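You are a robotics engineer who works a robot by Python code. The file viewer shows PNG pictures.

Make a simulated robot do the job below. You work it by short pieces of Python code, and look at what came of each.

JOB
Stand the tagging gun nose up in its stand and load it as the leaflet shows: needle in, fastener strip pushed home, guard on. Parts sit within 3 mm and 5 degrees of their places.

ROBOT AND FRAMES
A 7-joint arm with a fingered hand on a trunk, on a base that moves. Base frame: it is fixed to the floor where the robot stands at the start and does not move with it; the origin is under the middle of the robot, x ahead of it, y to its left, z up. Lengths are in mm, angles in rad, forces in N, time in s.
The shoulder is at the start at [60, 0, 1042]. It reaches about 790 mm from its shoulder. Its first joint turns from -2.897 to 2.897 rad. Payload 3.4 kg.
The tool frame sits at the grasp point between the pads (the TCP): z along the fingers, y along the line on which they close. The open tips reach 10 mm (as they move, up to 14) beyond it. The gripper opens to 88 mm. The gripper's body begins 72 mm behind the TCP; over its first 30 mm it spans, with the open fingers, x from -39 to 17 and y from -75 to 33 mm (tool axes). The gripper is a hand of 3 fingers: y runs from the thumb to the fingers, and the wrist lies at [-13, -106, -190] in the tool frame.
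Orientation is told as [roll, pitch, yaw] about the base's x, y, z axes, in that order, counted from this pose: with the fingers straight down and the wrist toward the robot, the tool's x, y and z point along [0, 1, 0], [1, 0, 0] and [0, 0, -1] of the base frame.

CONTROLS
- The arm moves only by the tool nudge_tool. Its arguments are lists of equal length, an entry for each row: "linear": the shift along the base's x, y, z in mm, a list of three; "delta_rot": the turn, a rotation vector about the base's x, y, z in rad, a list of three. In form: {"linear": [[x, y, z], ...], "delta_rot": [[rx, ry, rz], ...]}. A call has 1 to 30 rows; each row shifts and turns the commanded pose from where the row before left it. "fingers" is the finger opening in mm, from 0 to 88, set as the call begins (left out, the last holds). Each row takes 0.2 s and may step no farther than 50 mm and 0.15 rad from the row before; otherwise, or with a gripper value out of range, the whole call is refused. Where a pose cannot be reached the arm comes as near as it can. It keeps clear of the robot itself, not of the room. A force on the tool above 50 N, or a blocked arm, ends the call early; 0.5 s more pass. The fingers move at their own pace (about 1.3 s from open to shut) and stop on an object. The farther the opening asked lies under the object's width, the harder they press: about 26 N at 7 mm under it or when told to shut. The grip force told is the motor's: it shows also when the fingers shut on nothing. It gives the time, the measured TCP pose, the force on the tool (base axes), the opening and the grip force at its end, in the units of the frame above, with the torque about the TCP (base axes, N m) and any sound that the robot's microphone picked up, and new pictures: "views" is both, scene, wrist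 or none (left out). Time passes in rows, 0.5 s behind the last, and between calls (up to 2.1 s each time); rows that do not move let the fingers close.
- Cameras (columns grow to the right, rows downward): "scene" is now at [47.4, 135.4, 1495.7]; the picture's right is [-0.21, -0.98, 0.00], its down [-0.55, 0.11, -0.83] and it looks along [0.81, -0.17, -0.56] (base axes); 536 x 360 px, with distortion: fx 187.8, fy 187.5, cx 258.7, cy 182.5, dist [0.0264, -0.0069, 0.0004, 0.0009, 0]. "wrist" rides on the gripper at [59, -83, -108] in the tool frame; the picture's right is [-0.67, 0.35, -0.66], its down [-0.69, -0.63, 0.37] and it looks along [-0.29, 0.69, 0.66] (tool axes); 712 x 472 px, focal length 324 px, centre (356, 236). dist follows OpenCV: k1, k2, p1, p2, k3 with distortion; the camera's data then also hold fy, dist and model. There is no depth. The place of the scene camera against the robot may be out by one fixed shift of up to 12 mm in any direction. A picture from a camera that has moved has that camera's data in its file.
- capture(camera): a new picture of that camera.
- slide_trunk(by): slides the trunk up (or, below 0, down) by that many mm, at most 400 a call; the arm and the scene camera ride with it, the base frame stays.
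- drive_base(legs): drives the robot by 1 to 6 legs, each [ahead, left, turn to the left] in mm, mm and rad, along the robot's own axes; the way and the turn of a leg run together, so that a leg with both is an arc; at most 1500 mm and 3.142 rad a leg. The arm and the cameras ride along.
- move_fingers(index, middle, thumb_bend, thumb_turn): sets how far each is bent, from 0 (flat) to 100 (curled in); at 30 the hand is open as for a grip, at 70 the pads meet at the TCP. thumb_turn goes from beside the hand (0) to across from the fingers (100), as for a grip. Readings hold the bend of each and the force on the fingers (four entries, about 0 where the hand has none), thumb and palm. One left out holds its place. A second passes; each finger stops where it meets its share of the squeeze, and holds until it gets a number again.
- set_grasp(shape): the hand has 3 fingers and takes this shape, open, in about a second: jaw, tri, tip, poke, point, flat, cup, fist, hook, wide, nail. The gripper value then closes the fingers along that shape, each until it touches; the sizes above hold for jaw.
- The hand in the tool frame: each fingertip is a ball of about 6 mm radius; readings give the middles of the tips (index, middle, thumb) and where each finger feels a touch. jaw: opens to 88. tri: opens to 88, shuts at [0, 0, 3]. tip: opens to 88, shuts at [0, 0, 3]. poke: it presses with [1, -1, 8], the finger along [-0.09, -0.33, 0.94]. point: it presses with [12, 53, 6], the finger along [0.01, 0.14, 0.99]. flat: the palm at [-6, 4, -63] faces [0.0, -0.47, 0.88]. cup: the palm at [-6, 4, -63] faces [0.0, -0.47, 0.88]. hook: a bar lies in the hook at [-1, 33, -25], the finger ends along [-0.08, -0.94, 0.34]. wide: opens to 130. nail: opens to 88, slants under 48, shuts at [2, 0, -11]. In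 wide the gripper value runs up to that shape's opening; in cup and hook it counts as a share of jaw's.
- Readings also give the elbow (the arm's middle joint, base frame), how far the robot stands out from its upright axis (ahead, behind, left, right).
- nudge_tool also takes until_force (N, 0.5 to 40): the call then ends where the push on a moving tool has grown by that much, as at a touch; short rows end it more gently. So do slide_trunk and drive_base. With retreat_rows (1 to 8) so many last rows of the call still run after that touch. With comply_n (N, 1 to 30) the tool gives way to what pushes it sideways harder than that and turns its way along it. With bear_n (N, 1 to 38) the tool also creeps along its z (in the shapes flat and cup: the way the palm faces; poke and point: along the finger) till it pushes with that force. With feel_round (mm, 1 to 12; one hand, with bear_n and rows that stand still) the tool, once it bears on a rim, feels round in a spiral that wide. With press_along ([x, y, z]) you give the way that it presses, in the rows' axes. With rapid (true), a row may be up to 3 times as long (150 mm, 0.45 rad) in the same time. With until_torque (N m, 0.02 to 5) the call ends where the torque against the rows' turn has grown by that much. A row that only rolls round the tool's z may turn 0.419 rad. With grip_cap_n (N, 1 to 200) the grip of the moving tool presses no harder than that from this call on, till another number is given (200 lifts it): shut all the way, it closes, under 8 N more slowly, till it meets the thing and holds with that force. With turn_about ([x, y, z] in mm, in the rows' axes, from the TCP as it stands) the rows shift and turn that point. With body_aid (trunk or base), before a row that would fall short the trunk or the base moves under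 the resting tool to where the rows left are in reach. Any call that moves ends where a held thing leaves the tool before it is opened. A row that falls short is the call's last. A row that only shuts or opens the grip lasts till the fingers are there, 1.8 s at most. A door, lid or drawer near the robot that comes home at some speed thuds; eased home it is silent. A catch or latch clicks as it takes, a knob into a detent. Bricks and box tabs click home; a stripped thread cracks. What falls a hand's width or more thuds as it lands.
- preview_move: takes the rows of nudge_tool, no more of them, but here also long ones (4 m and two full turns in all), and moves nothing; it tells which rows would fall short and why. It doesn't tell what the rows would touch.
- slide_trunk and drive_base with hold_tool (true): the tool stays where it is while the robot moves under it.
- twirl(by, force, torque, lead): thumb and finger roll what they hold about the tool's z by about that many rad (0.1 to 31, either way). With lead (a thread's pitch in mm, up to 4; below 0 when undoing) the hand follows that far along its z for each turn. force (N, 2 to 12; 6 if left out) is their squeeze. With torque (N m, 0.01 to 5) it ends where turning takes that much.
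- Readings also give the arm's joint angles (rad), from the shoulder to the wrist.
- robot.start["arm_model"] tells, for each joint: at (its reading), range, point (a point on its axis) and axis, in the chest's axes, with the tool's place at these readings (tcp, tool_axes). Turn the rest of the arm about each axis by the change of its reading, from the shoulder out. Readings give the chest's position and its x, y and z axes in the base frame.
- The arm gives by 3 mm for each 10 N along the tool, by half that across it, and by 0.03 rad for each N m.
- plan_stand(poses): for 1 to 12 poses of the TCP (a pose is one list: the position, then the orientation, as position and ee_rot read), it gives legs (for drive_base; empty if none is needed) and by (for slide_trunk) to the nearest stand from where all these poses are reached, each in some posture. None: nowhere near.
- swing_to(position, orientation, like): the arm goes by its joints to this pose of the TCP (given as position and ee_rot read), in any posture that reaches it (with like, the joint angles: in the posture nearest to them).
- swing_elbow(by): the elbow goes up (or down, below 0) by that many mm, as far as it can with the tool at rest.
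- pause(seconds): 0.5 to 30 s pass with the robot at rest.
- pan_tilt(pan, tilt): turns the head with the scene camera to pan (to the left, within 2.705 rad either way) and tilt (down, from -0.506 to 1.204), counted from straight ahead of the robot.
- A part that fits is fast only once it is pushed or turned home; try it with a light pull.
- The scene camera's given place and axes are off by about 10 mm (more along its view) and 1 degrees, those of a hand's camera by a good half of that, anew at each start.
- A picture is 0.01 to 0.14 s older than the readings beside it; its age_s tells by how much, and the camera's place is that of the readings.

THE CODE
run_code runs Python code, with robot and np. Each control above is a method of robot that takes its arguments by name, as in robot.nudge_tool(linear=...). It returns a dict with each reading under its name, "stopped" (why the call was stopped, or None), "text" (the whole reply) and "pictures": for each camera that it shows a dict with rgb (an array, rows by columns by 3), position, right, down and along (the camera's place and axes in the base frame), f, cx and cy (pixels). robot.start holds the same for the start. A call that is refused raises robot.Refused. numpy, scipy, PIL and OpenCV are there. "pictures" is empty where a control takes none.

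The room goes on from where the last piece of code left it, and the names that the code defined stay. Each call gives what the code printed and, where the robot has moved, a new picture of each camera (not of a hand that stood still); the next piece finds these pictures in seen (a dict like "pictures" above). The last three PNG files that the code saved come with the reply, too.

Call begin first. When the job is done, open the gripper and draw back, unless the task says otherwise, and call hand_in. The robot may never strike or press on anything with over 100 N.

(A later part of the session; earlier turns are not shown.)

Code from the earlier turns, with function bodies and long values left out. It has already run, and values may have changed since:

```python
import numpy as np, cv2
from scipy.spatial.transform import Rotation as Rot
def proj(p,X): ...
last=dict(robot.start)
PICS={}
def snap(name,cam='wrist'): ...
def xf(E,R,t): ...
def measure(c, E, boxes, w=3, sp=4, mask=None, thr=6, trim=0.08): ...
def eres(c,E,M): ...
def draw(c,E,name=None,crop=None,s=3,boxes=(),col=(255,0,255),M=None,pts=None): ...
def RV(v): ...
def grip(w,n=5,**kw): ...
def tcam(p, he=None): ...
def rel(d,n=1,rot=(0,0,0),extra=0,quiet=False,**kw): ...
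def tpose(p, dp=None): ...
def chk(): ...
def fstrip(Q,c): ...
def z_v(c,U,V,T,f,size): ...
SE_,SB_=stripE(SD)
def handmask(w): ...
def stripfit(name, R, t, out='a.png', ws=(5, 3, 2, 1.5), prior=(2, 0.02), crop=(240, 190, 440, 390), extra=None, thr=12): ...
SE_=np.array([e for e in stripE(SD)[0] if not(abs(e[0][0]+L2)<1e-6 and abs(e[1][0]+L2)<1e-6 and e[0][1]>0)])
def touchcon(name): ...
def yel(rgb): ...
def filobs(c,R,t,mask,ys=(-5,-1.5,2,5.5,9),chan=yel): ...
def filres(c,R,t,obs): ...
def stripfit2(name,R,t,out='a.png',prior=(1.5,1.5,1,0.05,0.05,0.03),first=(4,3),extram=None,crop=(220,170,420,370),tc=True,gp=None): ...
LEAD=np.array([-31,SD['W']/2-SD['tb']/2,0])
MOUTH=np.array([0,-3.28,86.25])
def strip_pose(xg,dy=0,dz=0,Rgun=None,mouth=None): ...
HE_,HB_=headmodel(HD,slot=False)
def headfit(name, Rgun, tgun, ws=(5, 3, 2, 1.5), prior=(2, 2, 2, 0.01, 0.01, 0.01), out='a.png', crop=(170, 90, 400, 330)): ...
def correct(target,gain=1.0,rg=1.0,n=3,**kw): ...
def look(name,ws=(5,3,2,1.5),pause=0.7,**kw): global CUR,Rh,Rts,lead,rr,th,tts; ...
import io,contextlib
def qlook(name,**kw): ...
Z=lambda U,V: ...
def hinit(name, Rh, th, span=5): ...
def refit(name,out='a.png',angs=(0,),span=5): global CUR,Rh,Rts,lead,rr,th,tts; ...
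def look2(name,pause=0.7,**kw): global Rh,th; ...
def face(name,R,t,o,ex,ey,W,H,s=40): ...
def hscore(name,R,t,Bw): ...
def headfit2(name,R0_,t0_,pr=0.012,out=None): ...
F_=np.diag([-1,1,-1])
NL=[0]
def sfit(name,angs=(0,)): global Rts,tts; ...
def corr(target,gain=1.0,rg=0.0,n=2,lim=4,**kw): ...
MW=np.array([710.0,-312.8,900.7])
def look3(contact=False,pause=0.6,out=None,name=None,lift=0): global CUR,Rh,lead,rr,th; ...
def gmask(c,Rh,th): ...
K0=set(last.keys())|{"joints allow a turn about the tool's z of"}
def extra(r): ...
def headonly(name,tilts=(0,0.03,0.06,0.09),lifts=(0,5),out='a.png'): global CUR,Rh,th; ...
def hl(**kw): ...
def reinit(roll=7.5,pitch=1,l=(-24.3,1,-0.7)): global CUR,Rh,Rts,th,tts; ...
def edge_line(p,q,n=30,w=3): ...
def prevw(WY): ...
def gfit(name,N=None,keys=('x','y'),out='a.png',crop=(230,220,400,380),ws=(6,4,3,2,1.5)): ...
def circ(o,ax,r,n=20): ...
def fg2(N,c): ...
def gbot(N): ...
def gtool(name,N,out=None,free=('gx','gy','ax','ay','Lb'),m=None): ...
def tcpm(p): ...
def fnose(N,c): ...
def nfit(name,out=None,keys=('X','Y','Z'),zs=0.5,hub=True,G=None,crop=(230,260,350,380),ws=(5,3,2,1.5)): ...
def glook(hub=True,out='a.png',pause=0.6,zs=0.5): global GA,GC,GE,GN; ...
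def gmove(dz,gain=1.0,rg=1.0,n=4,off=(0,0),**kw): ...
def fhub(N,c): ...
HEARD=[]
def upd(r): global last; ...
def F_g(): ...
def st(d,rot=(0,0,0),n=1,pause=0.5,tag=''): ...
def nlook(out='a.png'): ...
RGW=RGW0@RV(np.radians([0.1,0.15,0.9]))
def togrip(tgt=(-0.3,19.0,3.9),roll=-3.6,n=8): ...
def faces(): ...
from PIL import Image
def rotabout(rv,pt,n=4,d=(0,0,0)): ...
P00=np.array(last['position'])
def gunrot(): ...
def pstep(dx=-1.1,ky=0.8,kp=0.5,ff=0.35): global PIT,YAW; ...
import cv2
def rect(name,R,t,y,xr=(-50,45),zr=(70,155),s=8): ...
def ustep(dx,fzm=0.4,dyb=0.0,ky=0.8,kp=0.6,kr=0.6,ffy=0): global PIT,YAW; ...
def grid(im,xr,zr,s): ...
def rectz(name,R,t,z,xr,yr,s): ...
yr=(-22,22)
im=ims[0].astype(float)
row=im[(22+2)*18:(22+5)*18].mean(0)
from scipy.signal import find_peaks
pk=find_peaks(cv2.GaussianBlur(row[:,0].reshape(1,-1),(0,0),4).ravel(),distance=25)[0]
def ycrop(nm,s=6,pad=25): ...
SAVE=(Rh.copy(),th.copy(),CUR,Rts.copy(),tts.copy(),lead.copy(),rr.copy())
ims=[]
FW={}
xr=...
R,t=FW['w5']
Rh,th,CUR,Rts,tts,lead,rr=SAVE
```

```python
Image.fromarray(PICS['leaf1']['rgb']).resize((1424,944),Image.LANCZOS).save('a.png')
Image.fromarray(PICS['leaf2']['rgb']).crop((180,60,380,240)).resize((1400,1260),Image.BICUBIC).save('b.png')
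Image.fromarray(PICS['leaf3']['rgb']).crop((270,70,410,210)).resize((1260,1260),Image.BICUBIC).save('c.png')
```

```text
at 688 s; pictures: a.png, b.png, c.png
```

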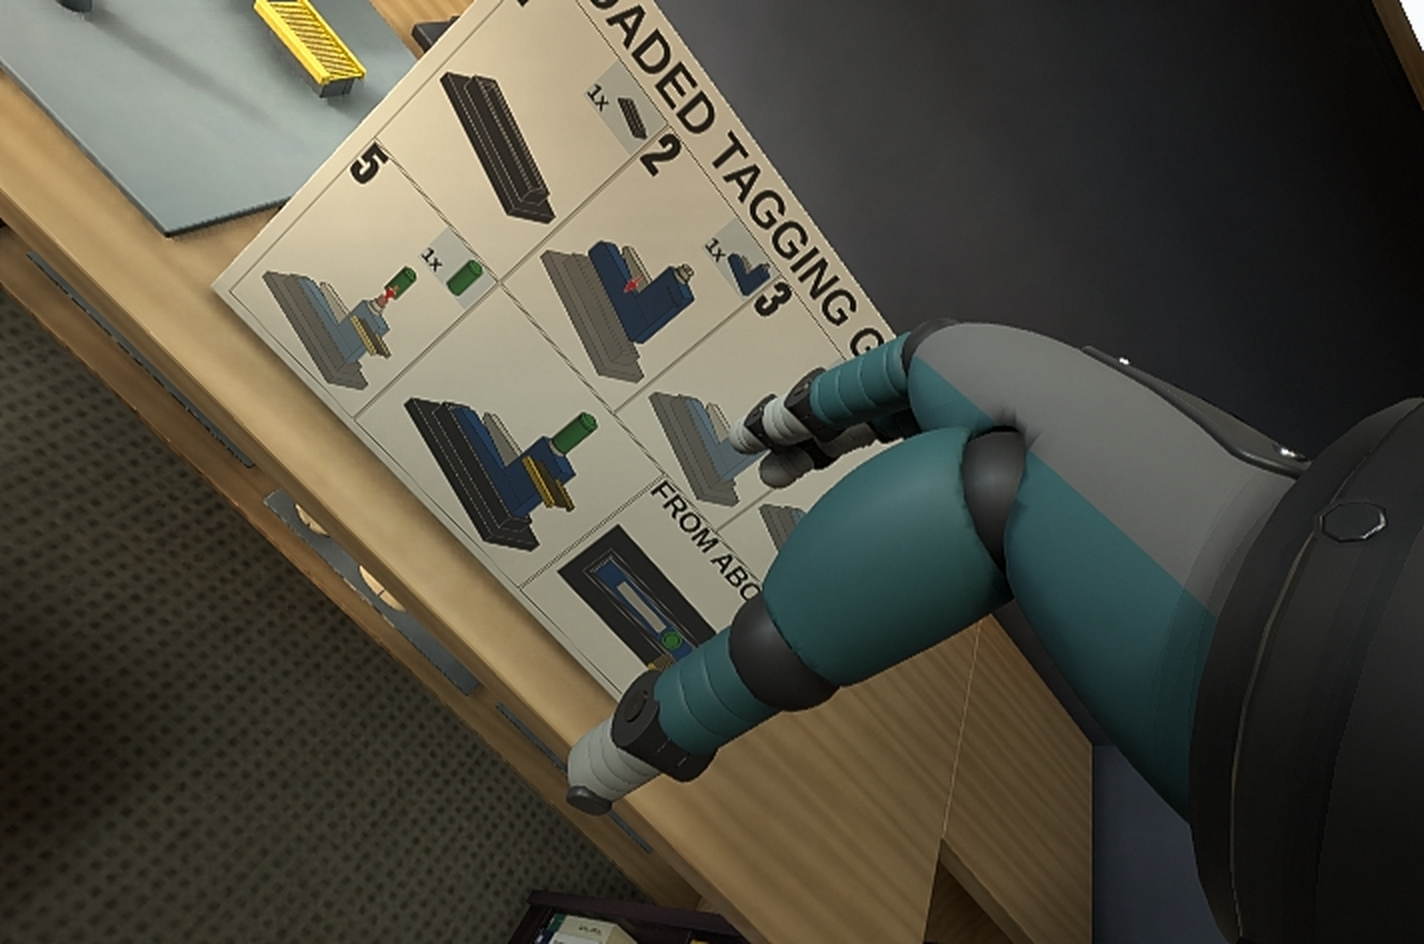

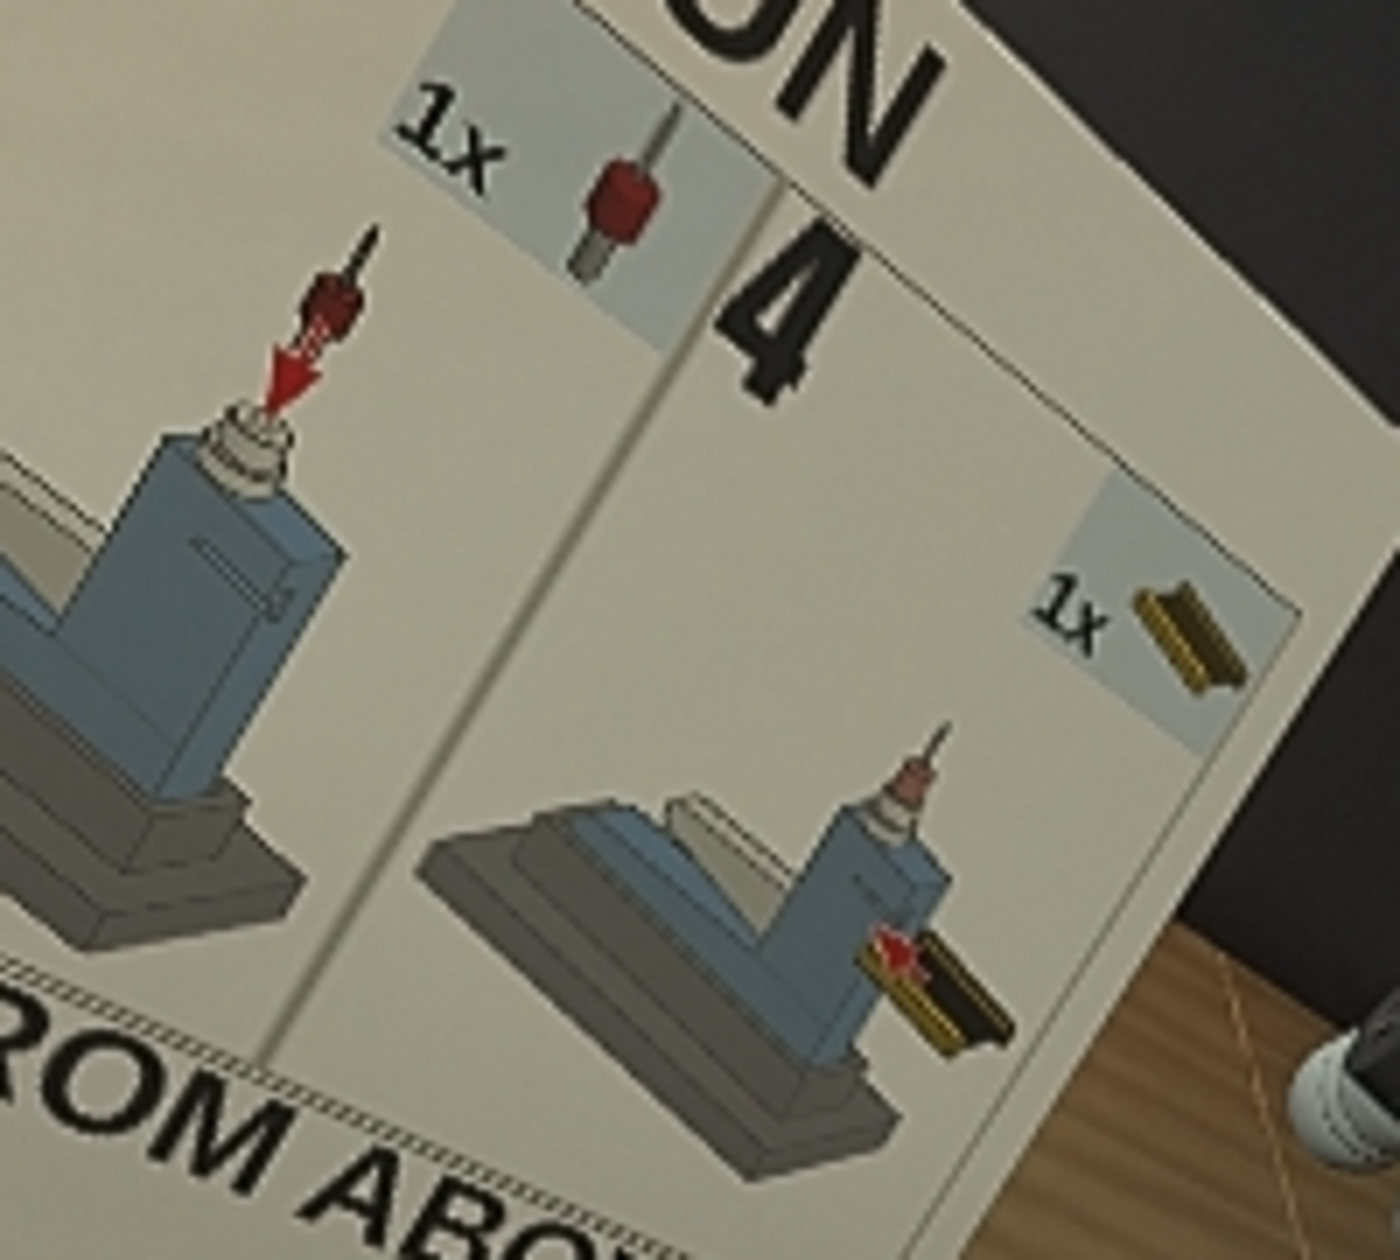

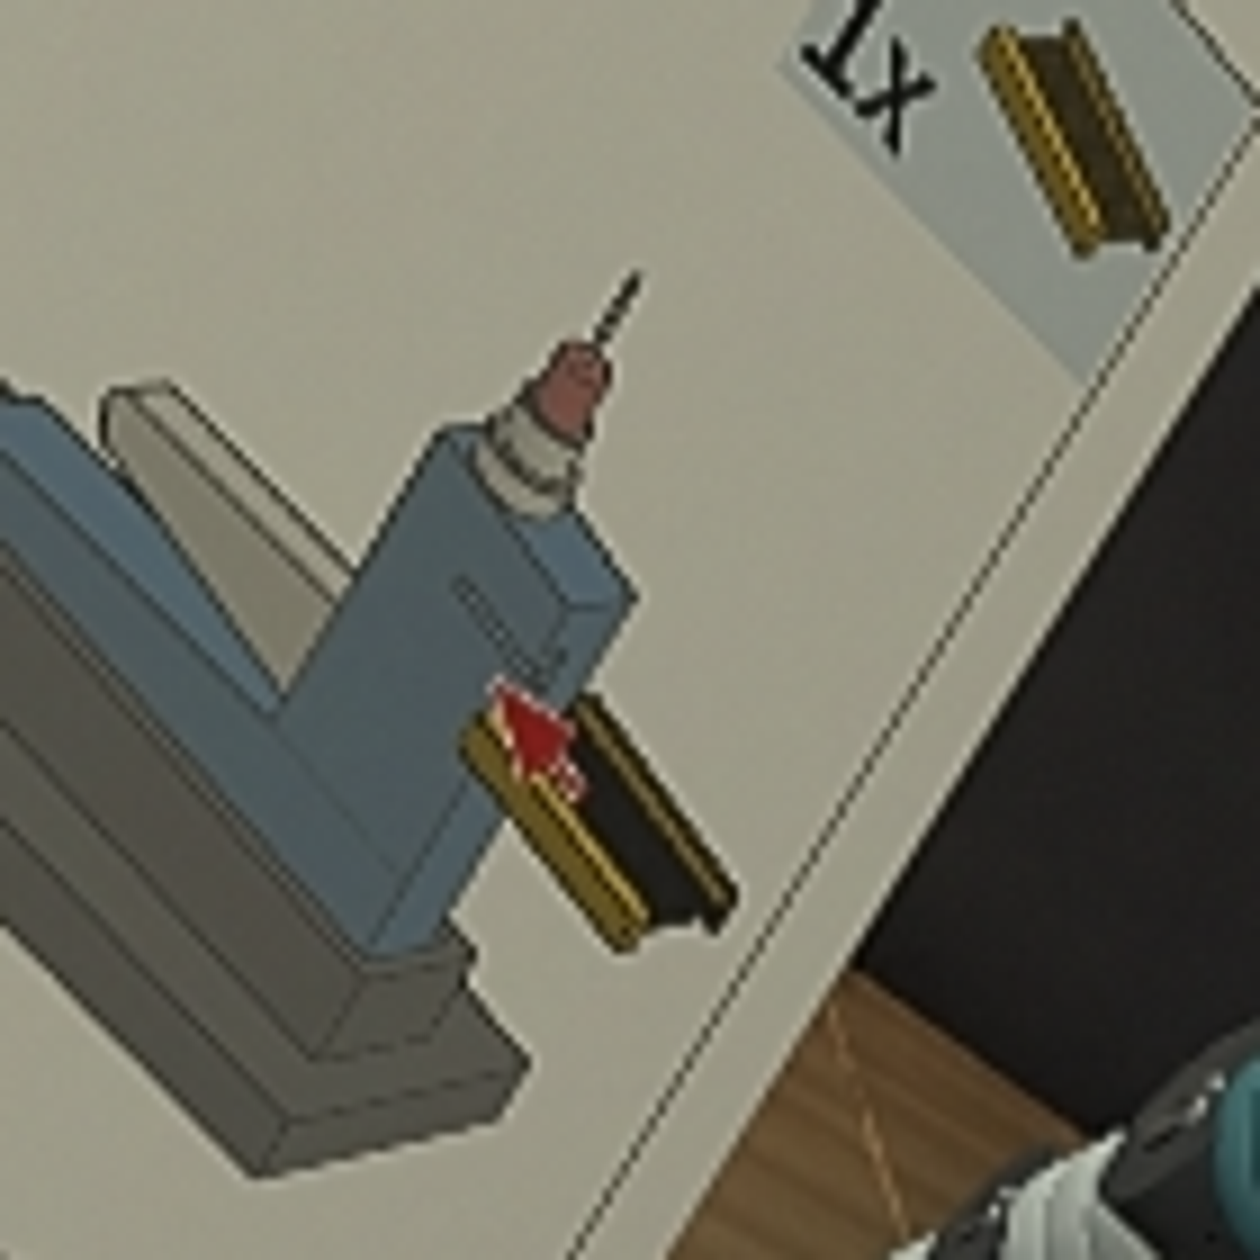

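```python
ims=[np.array(Image.fromarray(PICS[n]['rgb']).crop((260,170,400,330)).resize((700,800),Image.BICUBIC)) for n in ['h21','h22','h23','h25']]
Image.fromarray(np.concatenate([np.concatenate(ims[:2],1),np.concatenate(ims[2:],1)],0)).save('a.png')
print(K0)
for n in ['h21','h22','h23','h24','k1','k2','k7']: print(n,{k:v for k,v in PICS[n]['read'].items() if k in('time','heard','mean force','moment','grip_force','touch','text_')})
```

```text
{'head pan, tilt', 'robot x, y, heading', 'shape', 'moment', 'grip_force', 'finger forces', 'fingertips', 'pictures', 'elbow', 'stands out', 'position', 'stopped', 'chest axes', 'trunk travel left (down, up)', 'text', 'ee_rot', 'gripper_width', 'joint angles', 'mean force', 'time', 'ft_force', 'touch', 'bend', "joints allow a turn about the tool's z of", 'chest position'}
h21 {'time': 531.0, 'mean force': [0.14, -0.23, 0.9], 'moment': [0.01, -0.01, 0.0], 'grip_force': 8.9, 'touch': [[4.3, 7.2, 3.1], [-5.6, 8.6, 2.7], [-1.4, -10.1, 1.6]]}
h22 {'time': 539.1, 'mean force': [0.25, -0.32, 10.16], 'moment': [-0.02, -0.07, -0.04], 'grip_force': 15.9, 'touch': [[5.0, 8.1, 3.2], [-2.9, 9.0, 6.7], [-0.3, -10.0, 2.5]]}
h23 {'time': 546.0, 'mean force': [-0.05, -0.39, -0.33], 'moment': [-0.03, -0.02, 0.02], 'grip_force': 16.0, 'touch': [[5.2, 8.6, 2.2], [-4.9, 9.3, 4.6], [-0.8, -10.3, 1.8]]}
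h24 {'time': 547.7, 'mean force': [-0.38, -0.04, -1.13], 'moment': [-0.03, -0.03, 0.01], 'grip_force': 16.1, 'touch': [[5.1, 8.9, 3.4], [-5.4, 8.9, 5.4], [-0.2, -10.1, 1.2]]}
k1 {'time': 558.1, 'mean force': [-2.74, 0.71, 2.53], 'moment': [-0.04, 0.01, 0.02], 'grip_force': 23.4, 'touch': [[4.7, 7.7, 2.6], [-6.6, 8.9, 4.1], [-2.4, -10.0, 2.3]]}
k2 {'time': 561.0, 'mean force': [-1.15, -0.61, -1.46], 'moment': [-0.05, 0.01, 0.01], 'grip_force': 24.3, 'touch': [[5.7, 9.0, 3.6], [-6.5, 7.8, 4.9], [0.9, -9.6, 1.7]], 'heard': 'pop'}
k7 {'time': 608.4, 'mean force': [0.33, -0.69, 2.58], 'moment': [-0.05, -0.04, 0.03], 'grip_force': 14.9, 'touch': [[4.3, 2.1, 4.0], [-3.7, 5.4, 6.5], [0.4, -4.1, 1.7]]}
at 688 s; pictures: a.png
```

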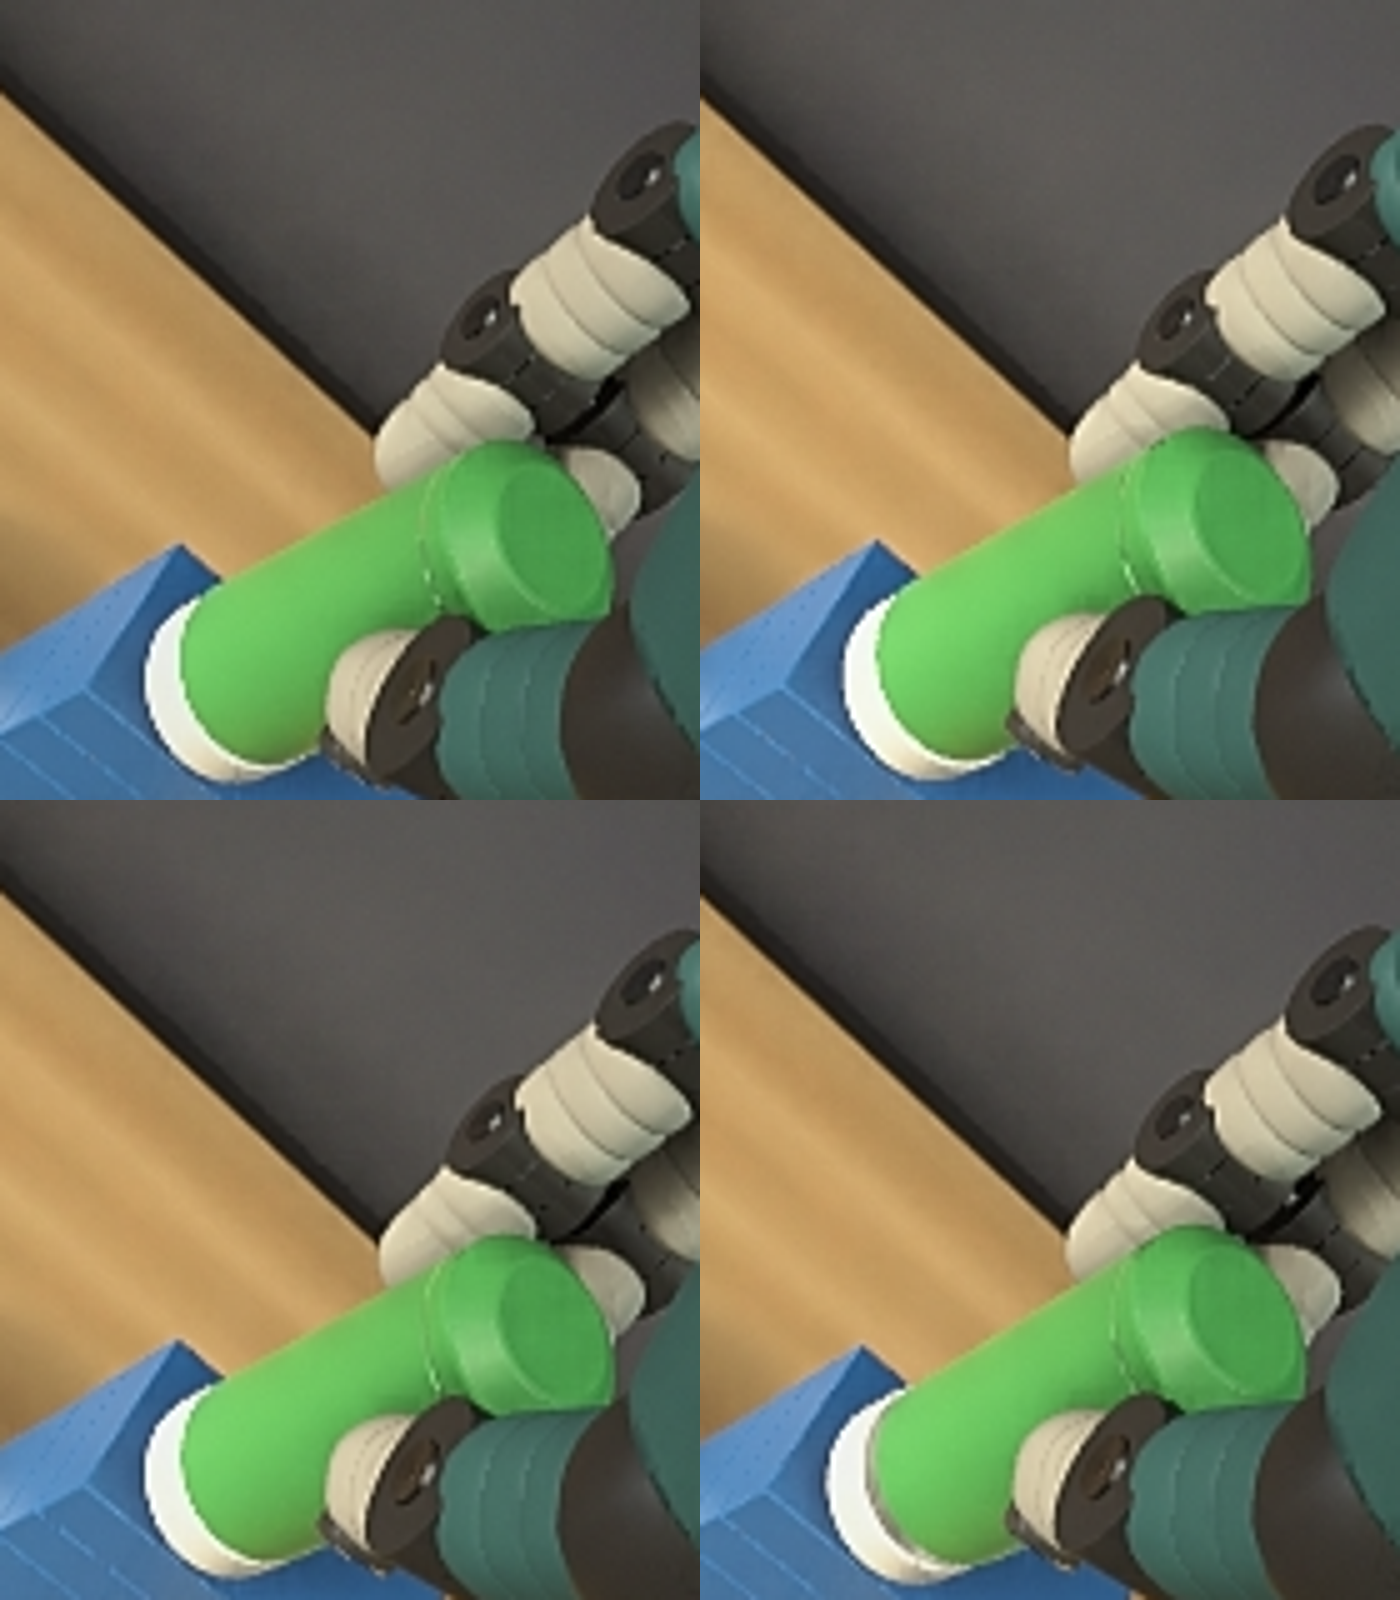

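```python
for i in range(5):
    g=gunrot()
    rotabout(RGW@np.radians([-2,0,np.clip(-(rr[2]-0.2)*0.5,-1,1)]),[0,17,3],n=2,d=(0,np.clip(g[0]*0.6,-1,1),0))
    look3(contact=True);print('    F_g',F_g(),'pos',(np.array(last['position'])-P00)@RGW)
    if gunrot()[0]<-2 or np.linalg.norm(F_g())>1.5: break
chk()
p=PICS[CUR];c=tcam(p);draw(c,np.concatenate([xf(HE_,Rh,th),xf(SE_,Rts,tts)]),'a.png',(240,150,420,320),6,[(Rh,th,lo,hi) for lo,hi in HB_]+[(Rts,tts,lo,hi) for lo,hi in SB_]);
```

```text
z139 sc 94 115 lead_t [43.89 17.93 -0.89] rot [-2.9   5.05  2.46] | gun rot [1.87 0.06 0.32] | L-M [-22.43   2.16  -3.71] rr [-3.91 -0.02  0.13] F [0.11, -0.31, -0.46]
    F_g [ 0.3   0.14 -0.46] pos [ 0.2  -0.98  0.51]
z140 sc 94 99 lead_t [43.86 17.94 -0.9 ] rot [-2.75  5.08  2.53] | gun rot [0.39 0.01 0.16] | L-M [-22.64   0.46  -0.91] rr [-4.41  0.02  0.56] F [0.05, 0.18, 0.04]
    F_g [-0.18  0.03  0.04] pos [-0.68 -0.25  1.6 ]
z141 sc 94 102 lead_t [43.94 17.91 -0.46] rot [-2.76  4.59  2.43] | gun rot [-0.2   0.15  0.24] | L-M [-22.49   1.05  -1.39] rr [-5.72 -0.    0.12] F [0.21, 0.12, -0.14]
    F_g [-0.14  0.2  -0.14] pos [-0.61  0.06  2.1 ]
z142 sc 95 101 lead_t [43.95 17.84 -0.9 ] rot [-3.03  5.1   2.39] | gun rot [-0.62 -0.06 -0.04] | L-M [-22.47   1.17  -1.6 ] rr [-7.04  0.23  0.4 ] F [0.4, -0.07, -0.35]
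    F_g [ 0.03  0.4  -0.35] pos [-0.14  1.32  2.09]
z143 sc 93 92 lead_t [43.3  18.02 -0.71] rot [-4.05  4.68  2.66] | gun rot [-0.38 -0.04  0.1 ] | L-M [-22.25   0.78  -1.59] rr [-8.04  0.12  0.18] F [0.7, -0.54, -0.18]
    F_g [ 0.47  0.75 -0.19] pos [-0.14  1.32  1.99]
q [0.012, 0.93, -0.536, 1.281, -2.365, -0.672, 2.365] elbow [381.6, -177.3, 1238.0] clear (np.float64(95.0), np.float64(123.0), np.float64(124.0))
at 695 s; pictures: scene, wrist, a.png
```

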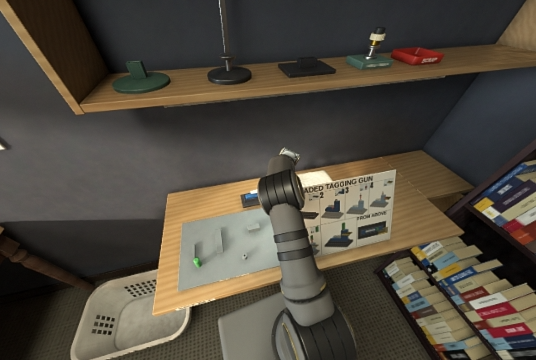

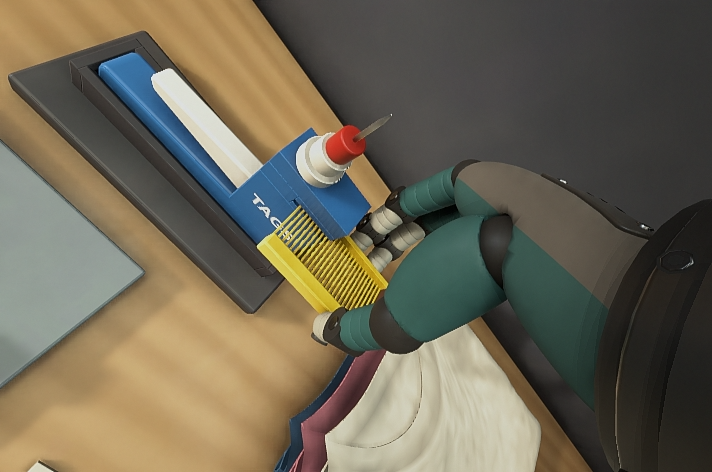

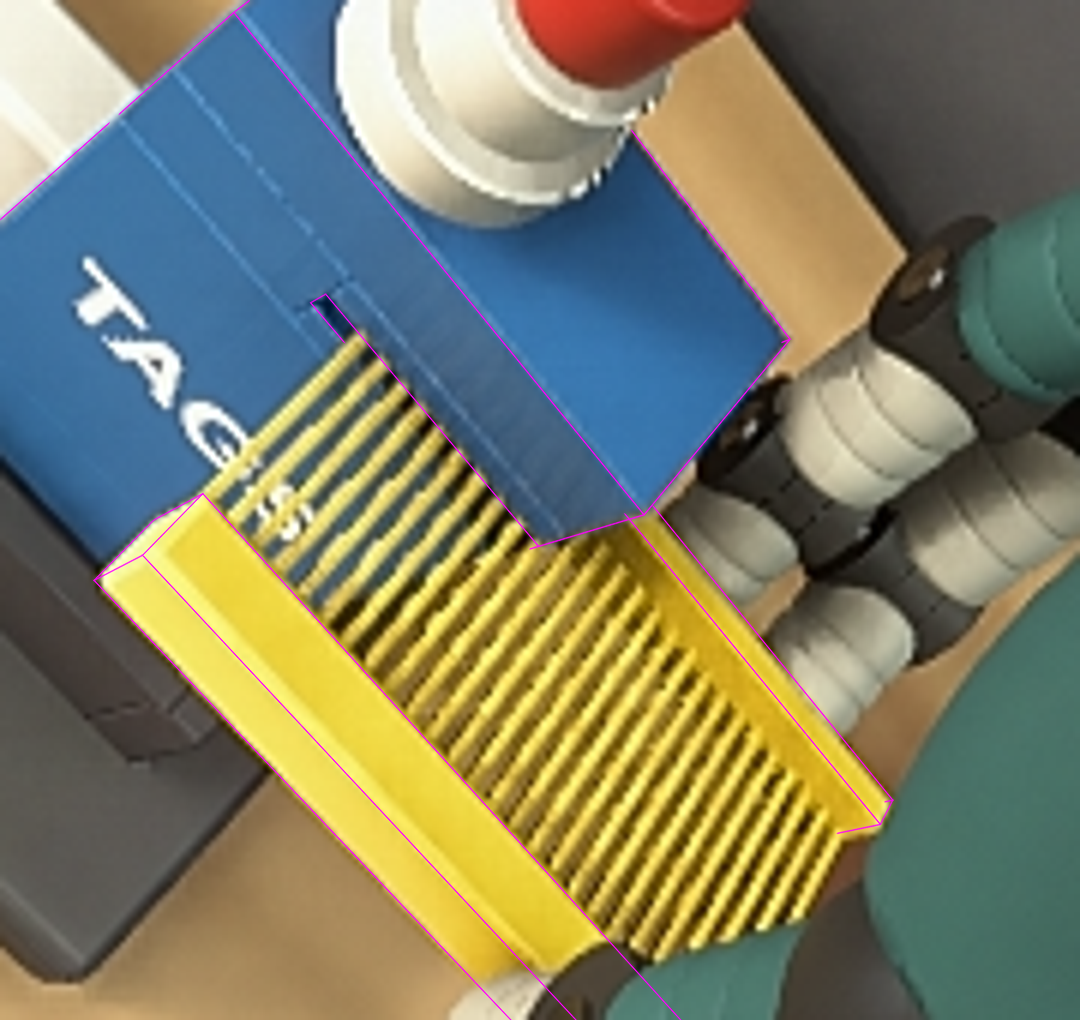

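```python
rotabout(RGW@np.radians([8.4,0,0]),[0,17,3],n=6,d=(0,-0.6,-0.2));look3(contact=True)
def sstep(dx,tgt=(1.15,-1.3),rt=(0.2,0.4,0.2),g=0.6,rg=0.5,n=2,contact=True,**kw):
    R1=PICS[CUR]['tR'];gr=gunrot()
    e=np.array([tgt[0]-lead[1],tgt[1]-lead[2]])
    if np.abs(e).max()>1.6: e*=0   # doubtful fit
    er=np.array(rt)-rr
    dy=np.clip(g*(e[0]+gr[0]*1.5),-1.2,1.2);er[0]-=gr[0]
    rv=RGW@np.radians(np.clip(er*rg,-1,1));pl=R1@(tts+Rts@LEAD)
    d=RGW@np.array([dx,dy,np.clip(g*e[1],-0.6,0.6)])+pl-RV(rv)@pl
    rel(d,n=n,rot=rv,quiet=True,**kw);look3(contact=contact)
for i in range(4): sstep(3.5,n=3)
chk()
```

```text
z144 sc 95 105 lead_t [43.64 17.18 -1.11] rot [-3.12  5.41  1.39] | gun rot [0.06 0.09 0.03] | L-M [-22.     0.57  -0.46] rr [-1.61  0.65  1.29] F [0.34, 0.1, -0.15]
z145 sc 92 125 lead_t [43.54 17.32 -0.68] rot [-2.74  5.19  1.54] | gun rot [0.52 0.09 0.05] | L-M [-18.62   0.33  -1.49] rr [-1.33  0.05  0.52] F [0.14, 0.16, 0.01]
z146 sc 93 127 lead_t [43.5  17.86 -0.13] rot [-1.62  4.86  2.06] | gun rot [0.05 0.03 0.12] | L-M [-15.08   0.87  -1.84] rr [-1.33  0.11 -0.  ] F [0.0, -0.1, -0.21]
z147 sc 96 128 lead_t [43.51 17.87  0.14] rot [-1.43  4.73  1.98] | gun rot [ 0.14 -0.05  0.04] | L-M [-11.75   1.58  -1.81] rr [-0.92  0.3   0.19] F [-0.05, -0.21, -0.1]
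z148 sc 100 126 lead_t [43.5  17.87  0.18] rot [-1.26  4.82  1.97] | gun rot [-0.14 -0.07 -0.01] | L-M [-8.12  1.71 -1.56] rr [-0.43  0.37  0.31] F [-0.19, 0.13, 0.03]
q [0.152, 0.81, -0.337, 1.487, -2.155, -0.393, 2.026] elbow [365.7, -201.9, 1264.1] clear (np.float64(70.0), np.float64(81.0), np.float64(110.0))
at 704 s; pictures: scene, wrist
```

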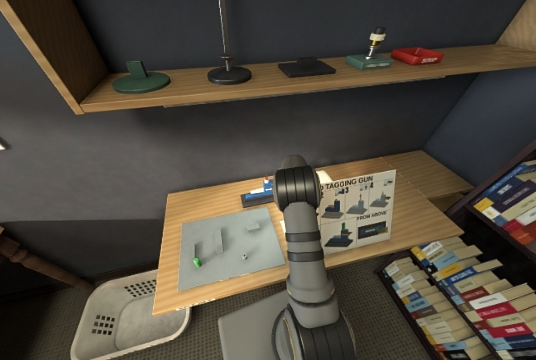

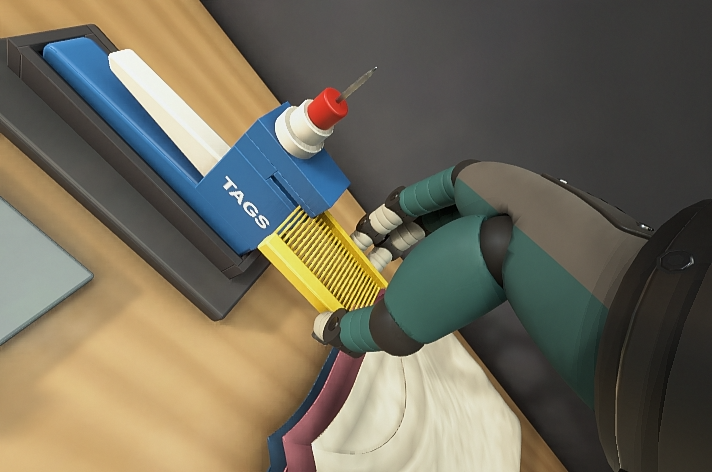

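```python
for dx in (3.5,3.5,3.5): sstep(dx,tgt=(1.5,-1.3),n=3)
look3(out='a.png');print(F_g())
```

```text
z149 sc 107 133 lead_t [43.41 18.21  0.53] rot [-1.39  4.54  2.19] | gun rot [ 0.09 -0.04  0.06] | L-M [-4.11  1.   -1.86] rr [-0.05 -0.15  0.09] F [-0.1, 0.21, -0.07]
z150 sc 112 81 lead_t [43.44 18.16  0.66] rot [-1.26  4.43  2.17] | gun rot [-0.7  -0.05  0.52] | L-M [-0.86  0.01 -2.7 ] rr [ 0.82  0.32 -0.54] F [0.0, 0.14, 0.13]
z151 sc 112 152 lead_t [43.56 17.98  1.14] rot [-1.78  3.88  1.96] | gun rot [ 0.36  0.02 -0.12] | L-M [ 2.31  1.56 -1.01] rr [ 0.3  -0.33  0.92] F [0.03, -0.04, 0.08]
z152 sc 117 151 lead_t [43.56 17.88  1.09] rot [-1.66  3.72  2.01] | gun rot [ 0.07  0.01 -0.02] | L-M [ 2.14  1.46 -1.27] rr [ 0.47 -0.48  0.76] F [-0.09, -0.08, -0.22]
[ 0.09 -0.08 -0.22]
at 709 s; pictures: scene, wrist, a.png
```

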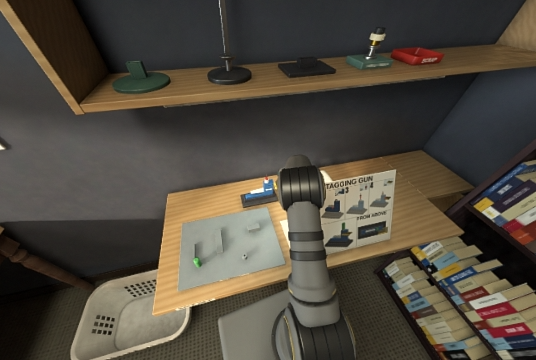

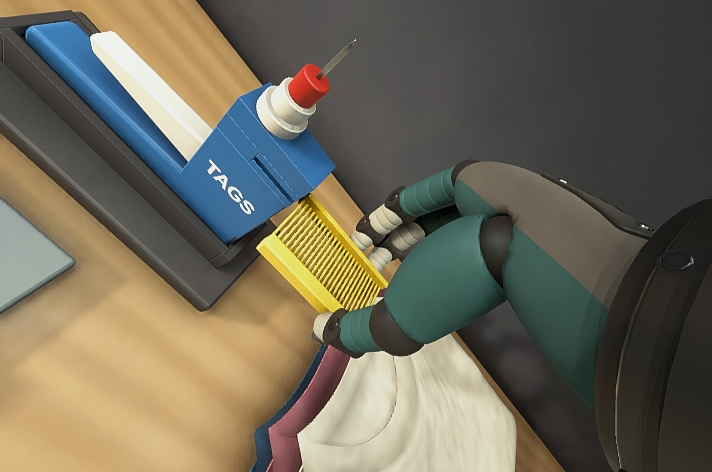

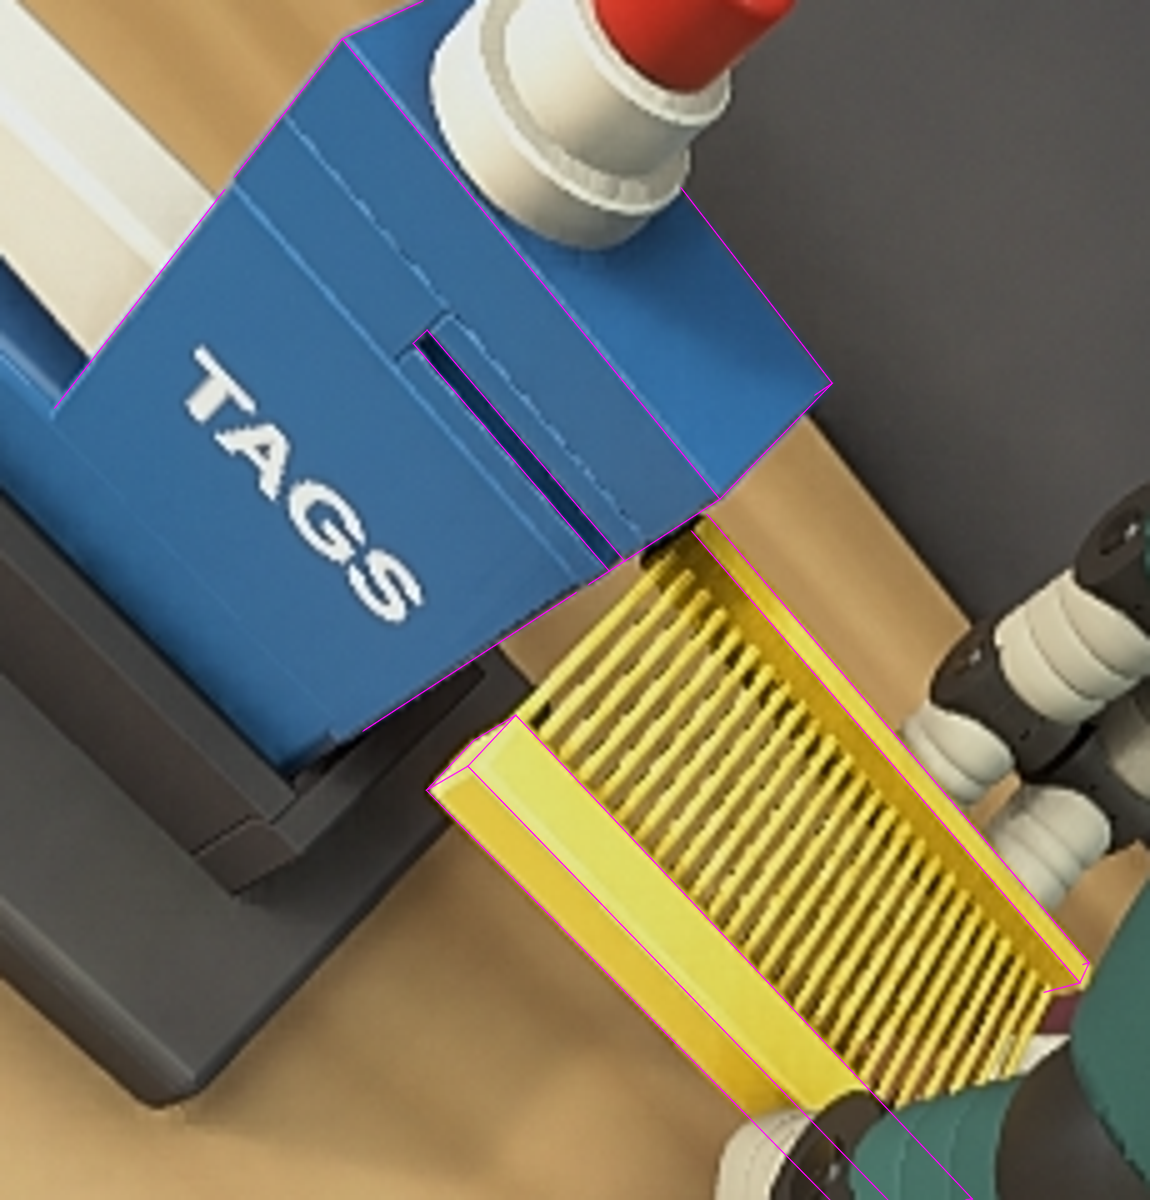

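```python
for dx in (-1.2,-1.2,-1.2,-1.5,-2):
    l0=lead[0];sstep(dx,tgt=(1.55,-1.3),n=2,rg=0.2,g=0.5);print('   ',F_g())
    if F_g()[0]>0.9 or gunrot()[1]<-0.5: break
```

```text
z153 sc 114 141 lead_t [43.57 17.9   1.08] rot [-1.72  3.84  1.97] | gun rot [-0.03 -0.03 -0.94] | L-M [ 0.94  1.96 -1.76] rr [ 0.62 -0.32  1.73] F [0.06, -0.05, -0.02]
    [ 0.04  0.06 -0.02]
z154 sc 106 151 lead_t [43.65 17.81  1.7 ] rot [-1.71  2.94  1.99] | gun rot [ 0.25 -0.04 -0.03] | L-M [-0.45  1.27 -1.2 ] rr [ 0.45 -0.82  0.33] F [-0.47, -0.21, 0.06]
    [ 0.26 -0.45  0.07]
z155 sc 113 77 lead_t [43.66 17.71  1.15] rot [-1.57  3.55  1.94] | gun rot [ 0.18 -0.23  0.04] | L-M [-1.72  1.   -6.69] rr [-0.2   0.02  0.3 ] F [0.36, -0.08, -0.24]
    [ 0.04  0.36 -0.24]
z156 sc 112 139 lead_t [43.59 17.82  1.01] rot [-1.67  3.77  2.02] | gun rot [ 0.29 -0.05 -0.08] | L-M [-3.09  0.64 -1.28] rr [-0.11  0.07  0.34] F [-0.32, 0.25, -0.15]
    [-0.22 -0.35 -0.15]
z157 sc 107 65 lead_t [43.53 17.67  0.92] rot [-1.62  3.87  1.93] | gun rot [-0.84 -0.39  0.62] | L-M [-4.45  0.93 -3.19] rr [ 0.86  0.49 -0.27] F [-0.1, 0.08, -0.2]
    [-0.07 -0.11 -0.2 ]
at 715 s; pictures: scene, wrist
```

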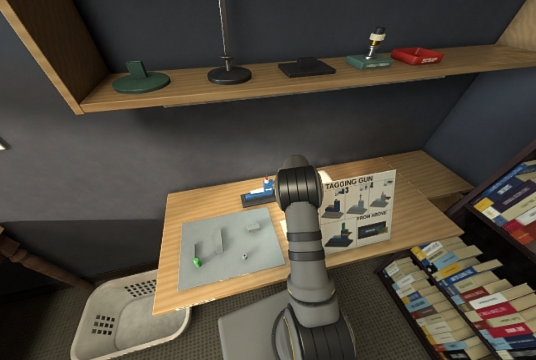

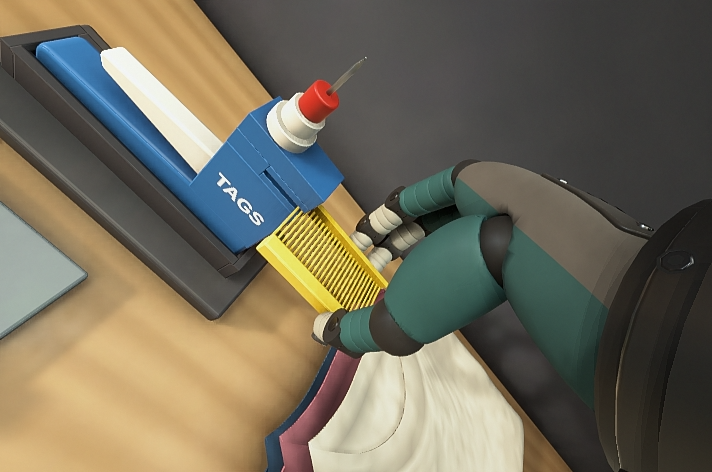

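```python
def look4(name=None,pause=0.6,out=None,pr=0.015,quiet=False):
    global Rh,th,lead,rr,CUR
    if name is None:
        NL[0]+=1;name='z%d'%NL[0];upd(robot.pause(seconds=pause));snap(name)
    p=PICS[name];CUR=name;a1,R1=tpose(p);R1=p['tR'];a1=(a1+p['tp'])/2
    Rh=R1.T@RGW;th=R1.T@(MW+RGW@[-1,0,0]-a1)-Rh@MOUTH
    # place the head from the strip: lead lies in the slot
    def fromstrip(x):
        return tts+Rts@LEAD-Rh@(MOUTH+np.array([x,1.0,-1.2]))
    x0=(Rh.T@(tts+Rts@LEAD-th)-MOUTH)[0];th=fromstrip(max(x0,-24.6))
    s1=sfit(name,(0,0.04,-0.04,(0,0,0.03),(0,0,-0.03)))
    x0=(Rh.T@(tts+Rts@LEAD-th)-MOUTH)[0];t0=fromstrip(max(x0,-24.6));cand=[]
    with contextlib.redirect_stdout(io.StringIO()): t1=hinit(name,Rh,t0,2.0)
    for t_ in (t0,t1,t0+Rh@[1.5,0,0],t0-Rh@[1.5,0,0]):
        try: b=headfit2(name,Rh,t_,pr=pr)
        except Exception: continue
        pen=15*max(0,np.hypot(b[3][1]-0.9,b[3][2]+1.1)-1.2);cand.append((b[0]-pen,)+tuple(b[1:]))
        if cand[-1][0]>125: break
    s2,Rh,th,lead,rr=max(cand,key=lambda b:b[0])
    if out:
        c=tcam(p);draw(c,np.concatenate([xf(HE_,Rh,th),xf(SE_,Rts,tts)]),out,(170,90,400,330),5,[(Rh,th,lo,hi) for lo,hi in HB_]+[(Rts,tts,lo,hi) for lo,hi in SB_])
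    if not quiet: print(name,'sc %.0f %.0f'%(s1,s2),'srot',Rot.from_matrix(Rts@F_).as_rotvec()*57.3,'| gun',gunrot(),'| L-M',lead,'rr',rr,'Fg',F_g())
look4('z157')
def sstep(dx,tgt=(1.15,-1.3),rt=(0.2,0.4,0.2),g=0.6,rg=0.5,n=2,**kw):
    R1=PICS[CUR]['tR'];gr=gunrot()
    e=np.array([tgt[0]-lead[1],tgt[1]-lead[2]])
    if np.abs(e).max()>1.6: e*=0
    er=np.array(rt)-rr
    dy=np.clip(g*(e[0]+gr[0]*1.5),-1.2,1.2);er[0]-=gr[0]
    rv=RGW@np.radians(np.clip(er*rg,-1,1));pl=R1@(tts+Rts@LEAD)
    d=RGW@np.array([dx,dy,np.clip(g*e[1],-0.6,0.6)])+pl-RV(rv)@pl
    rel(d,n=n,rot=rv,quiet=True,**kw);look4()
while lead[0]>-20:
    sstep(-3.5,tgt=(1.4,-1.3),n=3,g=0.5,rg=0.4)
    if F_g()[0]>0.9 or gunrot()[1]<-0.6: break
```

```text
z157 sc 107 132 srot [-1.63  3.86  1.94] | gun [-0.18 -0.1   0.08] | L-M [-4.61  1.86 -1.53] rr [0.21 0.2  0.26] Fg [-0.07 -0.11 -0.2 ]
z158 sc 103 127 srot [-1.54  3.08  2.12] | gun [ 0.06 -0.12  0.06] | L-M [-9.03  1.6  -1.17] rr [ 0.05 -0.09  0.09] Fg [-0.01  0.14 -0.21]
z159 sc 100 124 srot [-1.66  3.85  1.82] | gun [-0.18 -0.06  0.14] | L-M [-12.39   1.51  -1.22] rr [0.39 0.61 0.31] Fg [ 0.02 -0.06 -0.18]
z160 sc 95 124 srot [-1.75  3.86  1.82] | gun [ 0.09 -0.02  0.24] | L-M [-15.05   0.59  -0.74] rr [0.21 0.58 0.21] Fg [-0.27 -0.11 -0.33]
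z161 sc 91 121 srot [-2.01  3.96  1.71] | gun [-0.08 -0.01  0.27] | L-M [-19.4    1.41  -1.11] rr [0.63 0.69 0.3 ] Fg [ 0.05 -0.01  0.07]
z162 sc 89 107 srot [-2.42  4.1   1.58] | gun [-0.02  0.03  0.43] | L-M [-22.84   1.47  -0.76] rr [0.97 0.79 0.27] Fg [-0.31  0.11  0.03]
at 723 s; pictures: scene, wrist
```

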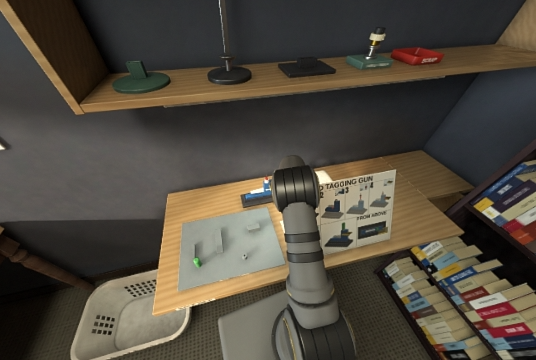

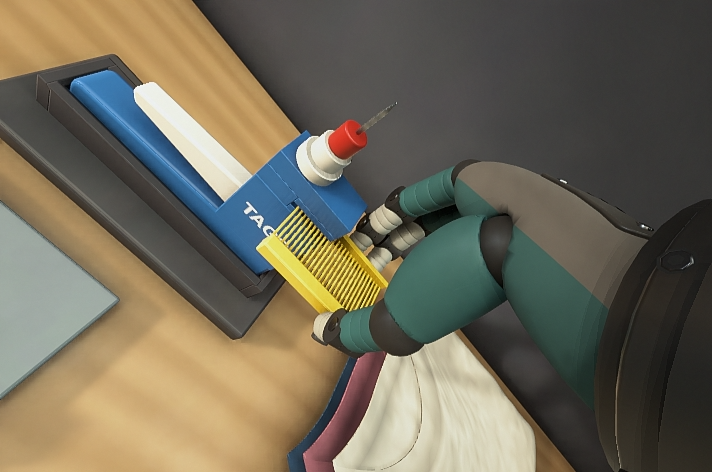

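```python
grip(16,4,grip_cap_n=18);look4()
sstep(0,tgt=(1.3,-1.2));sstep(-0.8,tgt=(1.3,-1.2));sstep(-1.0,tgt=(1.3,-1.2))
YAW=0;PIT=0
def qstep(dx,fzm=0.1,dyb=0.0,rt=(0.2,0.4,0.2),ky=0.6,kp=0.5,kr=0.5,ffy=0.15):
    global YAW,PIT
    F=F_g();Fn=F[0]-dx*1.1
    fzt=max(0.0,(64*Fn-130)/156+fzm)
    dz=-np.clip((fzt-F[2])/1.8,-1.0,0.9)
    dy=np.clip(F[1]*0.3,-0.4,0.4)+dyb
    yaw=np.clip(-(rr[2]-rt[2])*ky-ffy*dx,-1.2,1.2);pit=np.clip(-(rr[1]-rt[1])*kp,-0.8,0.8);rol=np.clip(-(rr[0]-rt[0])*kr,-1,1)
    if PIT+pit<-2.5: pit=0
    YAW+=yaw;PIT+=pit
    rv=RGW@np.radians([rol,pit,yaw]);n0=len(HEARD)
    rotabout(rv,[0,17,3],n=2,d=(dx,dy,dz));look4()
    fz=min((tts+Rts@[15.5,18.7,0])[2],(tts+Rts@[15.5,-18.7,0])[2])
    return len(HEARD)==n0 and fz>0.7 and gunrot()[1]>-1.5
for i in range(6):
    if not qstep(-0.9) or F_g()[0]>5.5: break
faces()
```

```text
z163 sc 90 111 srot [-2.86  4.21  2.2 ] | gun [0.02 0.04 0.47] | L-M [-22.46   1.4   -0.38] rr [ 1.4   0.89 -0.37] Fg [-0.08 -0.18 -0.04]
z164 sc 91 108 srot [-2.6   4.32  1.67] | gun [-0.15  0.12  0.45] | L-M [-22.44   1.31  -0.37] rr [0.73 0.56 0.18] Fg [ 0.07 -0.13  0.14]
z165 sc 87 112 srot [-1.7   3.87  0.57] | gun [-0.16  0.14  0.45] | L-M [-22.96   0.78  -2.15] rr [-0.19  0.1   1.2 ] Fg [0.13 0.52 0.03]
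z166 sc 87 123 srot [-2.54  4.66  1.37] | gun [-0.07  0.36  1.03] | L-M [-24.65   0.19  -0.67] rr [ 0.57  0.67 -0.12] Fg [ 0.04 -0.21 -0.08]
z167 sc 86 122 srot [-2.14  4.7   1.68] | gun [-1.76  0.33  0.93] | L-M [-24.51   0.99  -0.71] rr [ 1.88  0.72 -0.38] Fg [0.18 0.04 0.31]
z168 sc 85 102 srot [-2.11  5.59  2.09] | gun [-0.14 -0.38  0.27] | L-M [-24.48   0.36  -0.63] rr [-0.76  2.17  0.52] Fg [2.1  0.09 0.19]
z169 sc 88 127 srot [-2.43  6.9   1.47] | gun [-0.03 -0.33  0.85] | L-M [-24.43   0.29  -0.25] rr [0.02 2.38 0.49] Fg [2.38 0.25 0.98]
z170 sc 90 124 srot [-2.51  7.18  1.44] | gun [-0.13 -0.57  0.71] | L-M [-24.51   0.15   0.05] rr [0.04 2.62 0.54] Fg [ 2.66 -0.24  0.57]
z171 sc 92 116 srot [-2.72  7.48  1.31] | gun [-0.19 -0.8   0.49] | L-M [-24.53   0.08   0.3 ] rr [0.48 2.92 0.68] Fg [3.68 0.11 1.11]
z172 sc 88 132 srot [-2.34  7.14  1.51] | gun [-0.09 -0.77  0.48] | L-M [-24.34   0.01  -0.14] rr [0.   2.6  0.54] Fg [ 5.08 -0.1   1.63]
    faces [-3.88 16.9   2.9 ] [ -2.8  -20.45   4.37] [10.1, 8.0, 0.0, 0.0, 18.4, 0.0] [[6.5, 16.3, 2.8], [-8.7, 16.8, 3.2], [-1.3, -20.2, 2.5]]
at 738 s; pictures: scene, wrist
```

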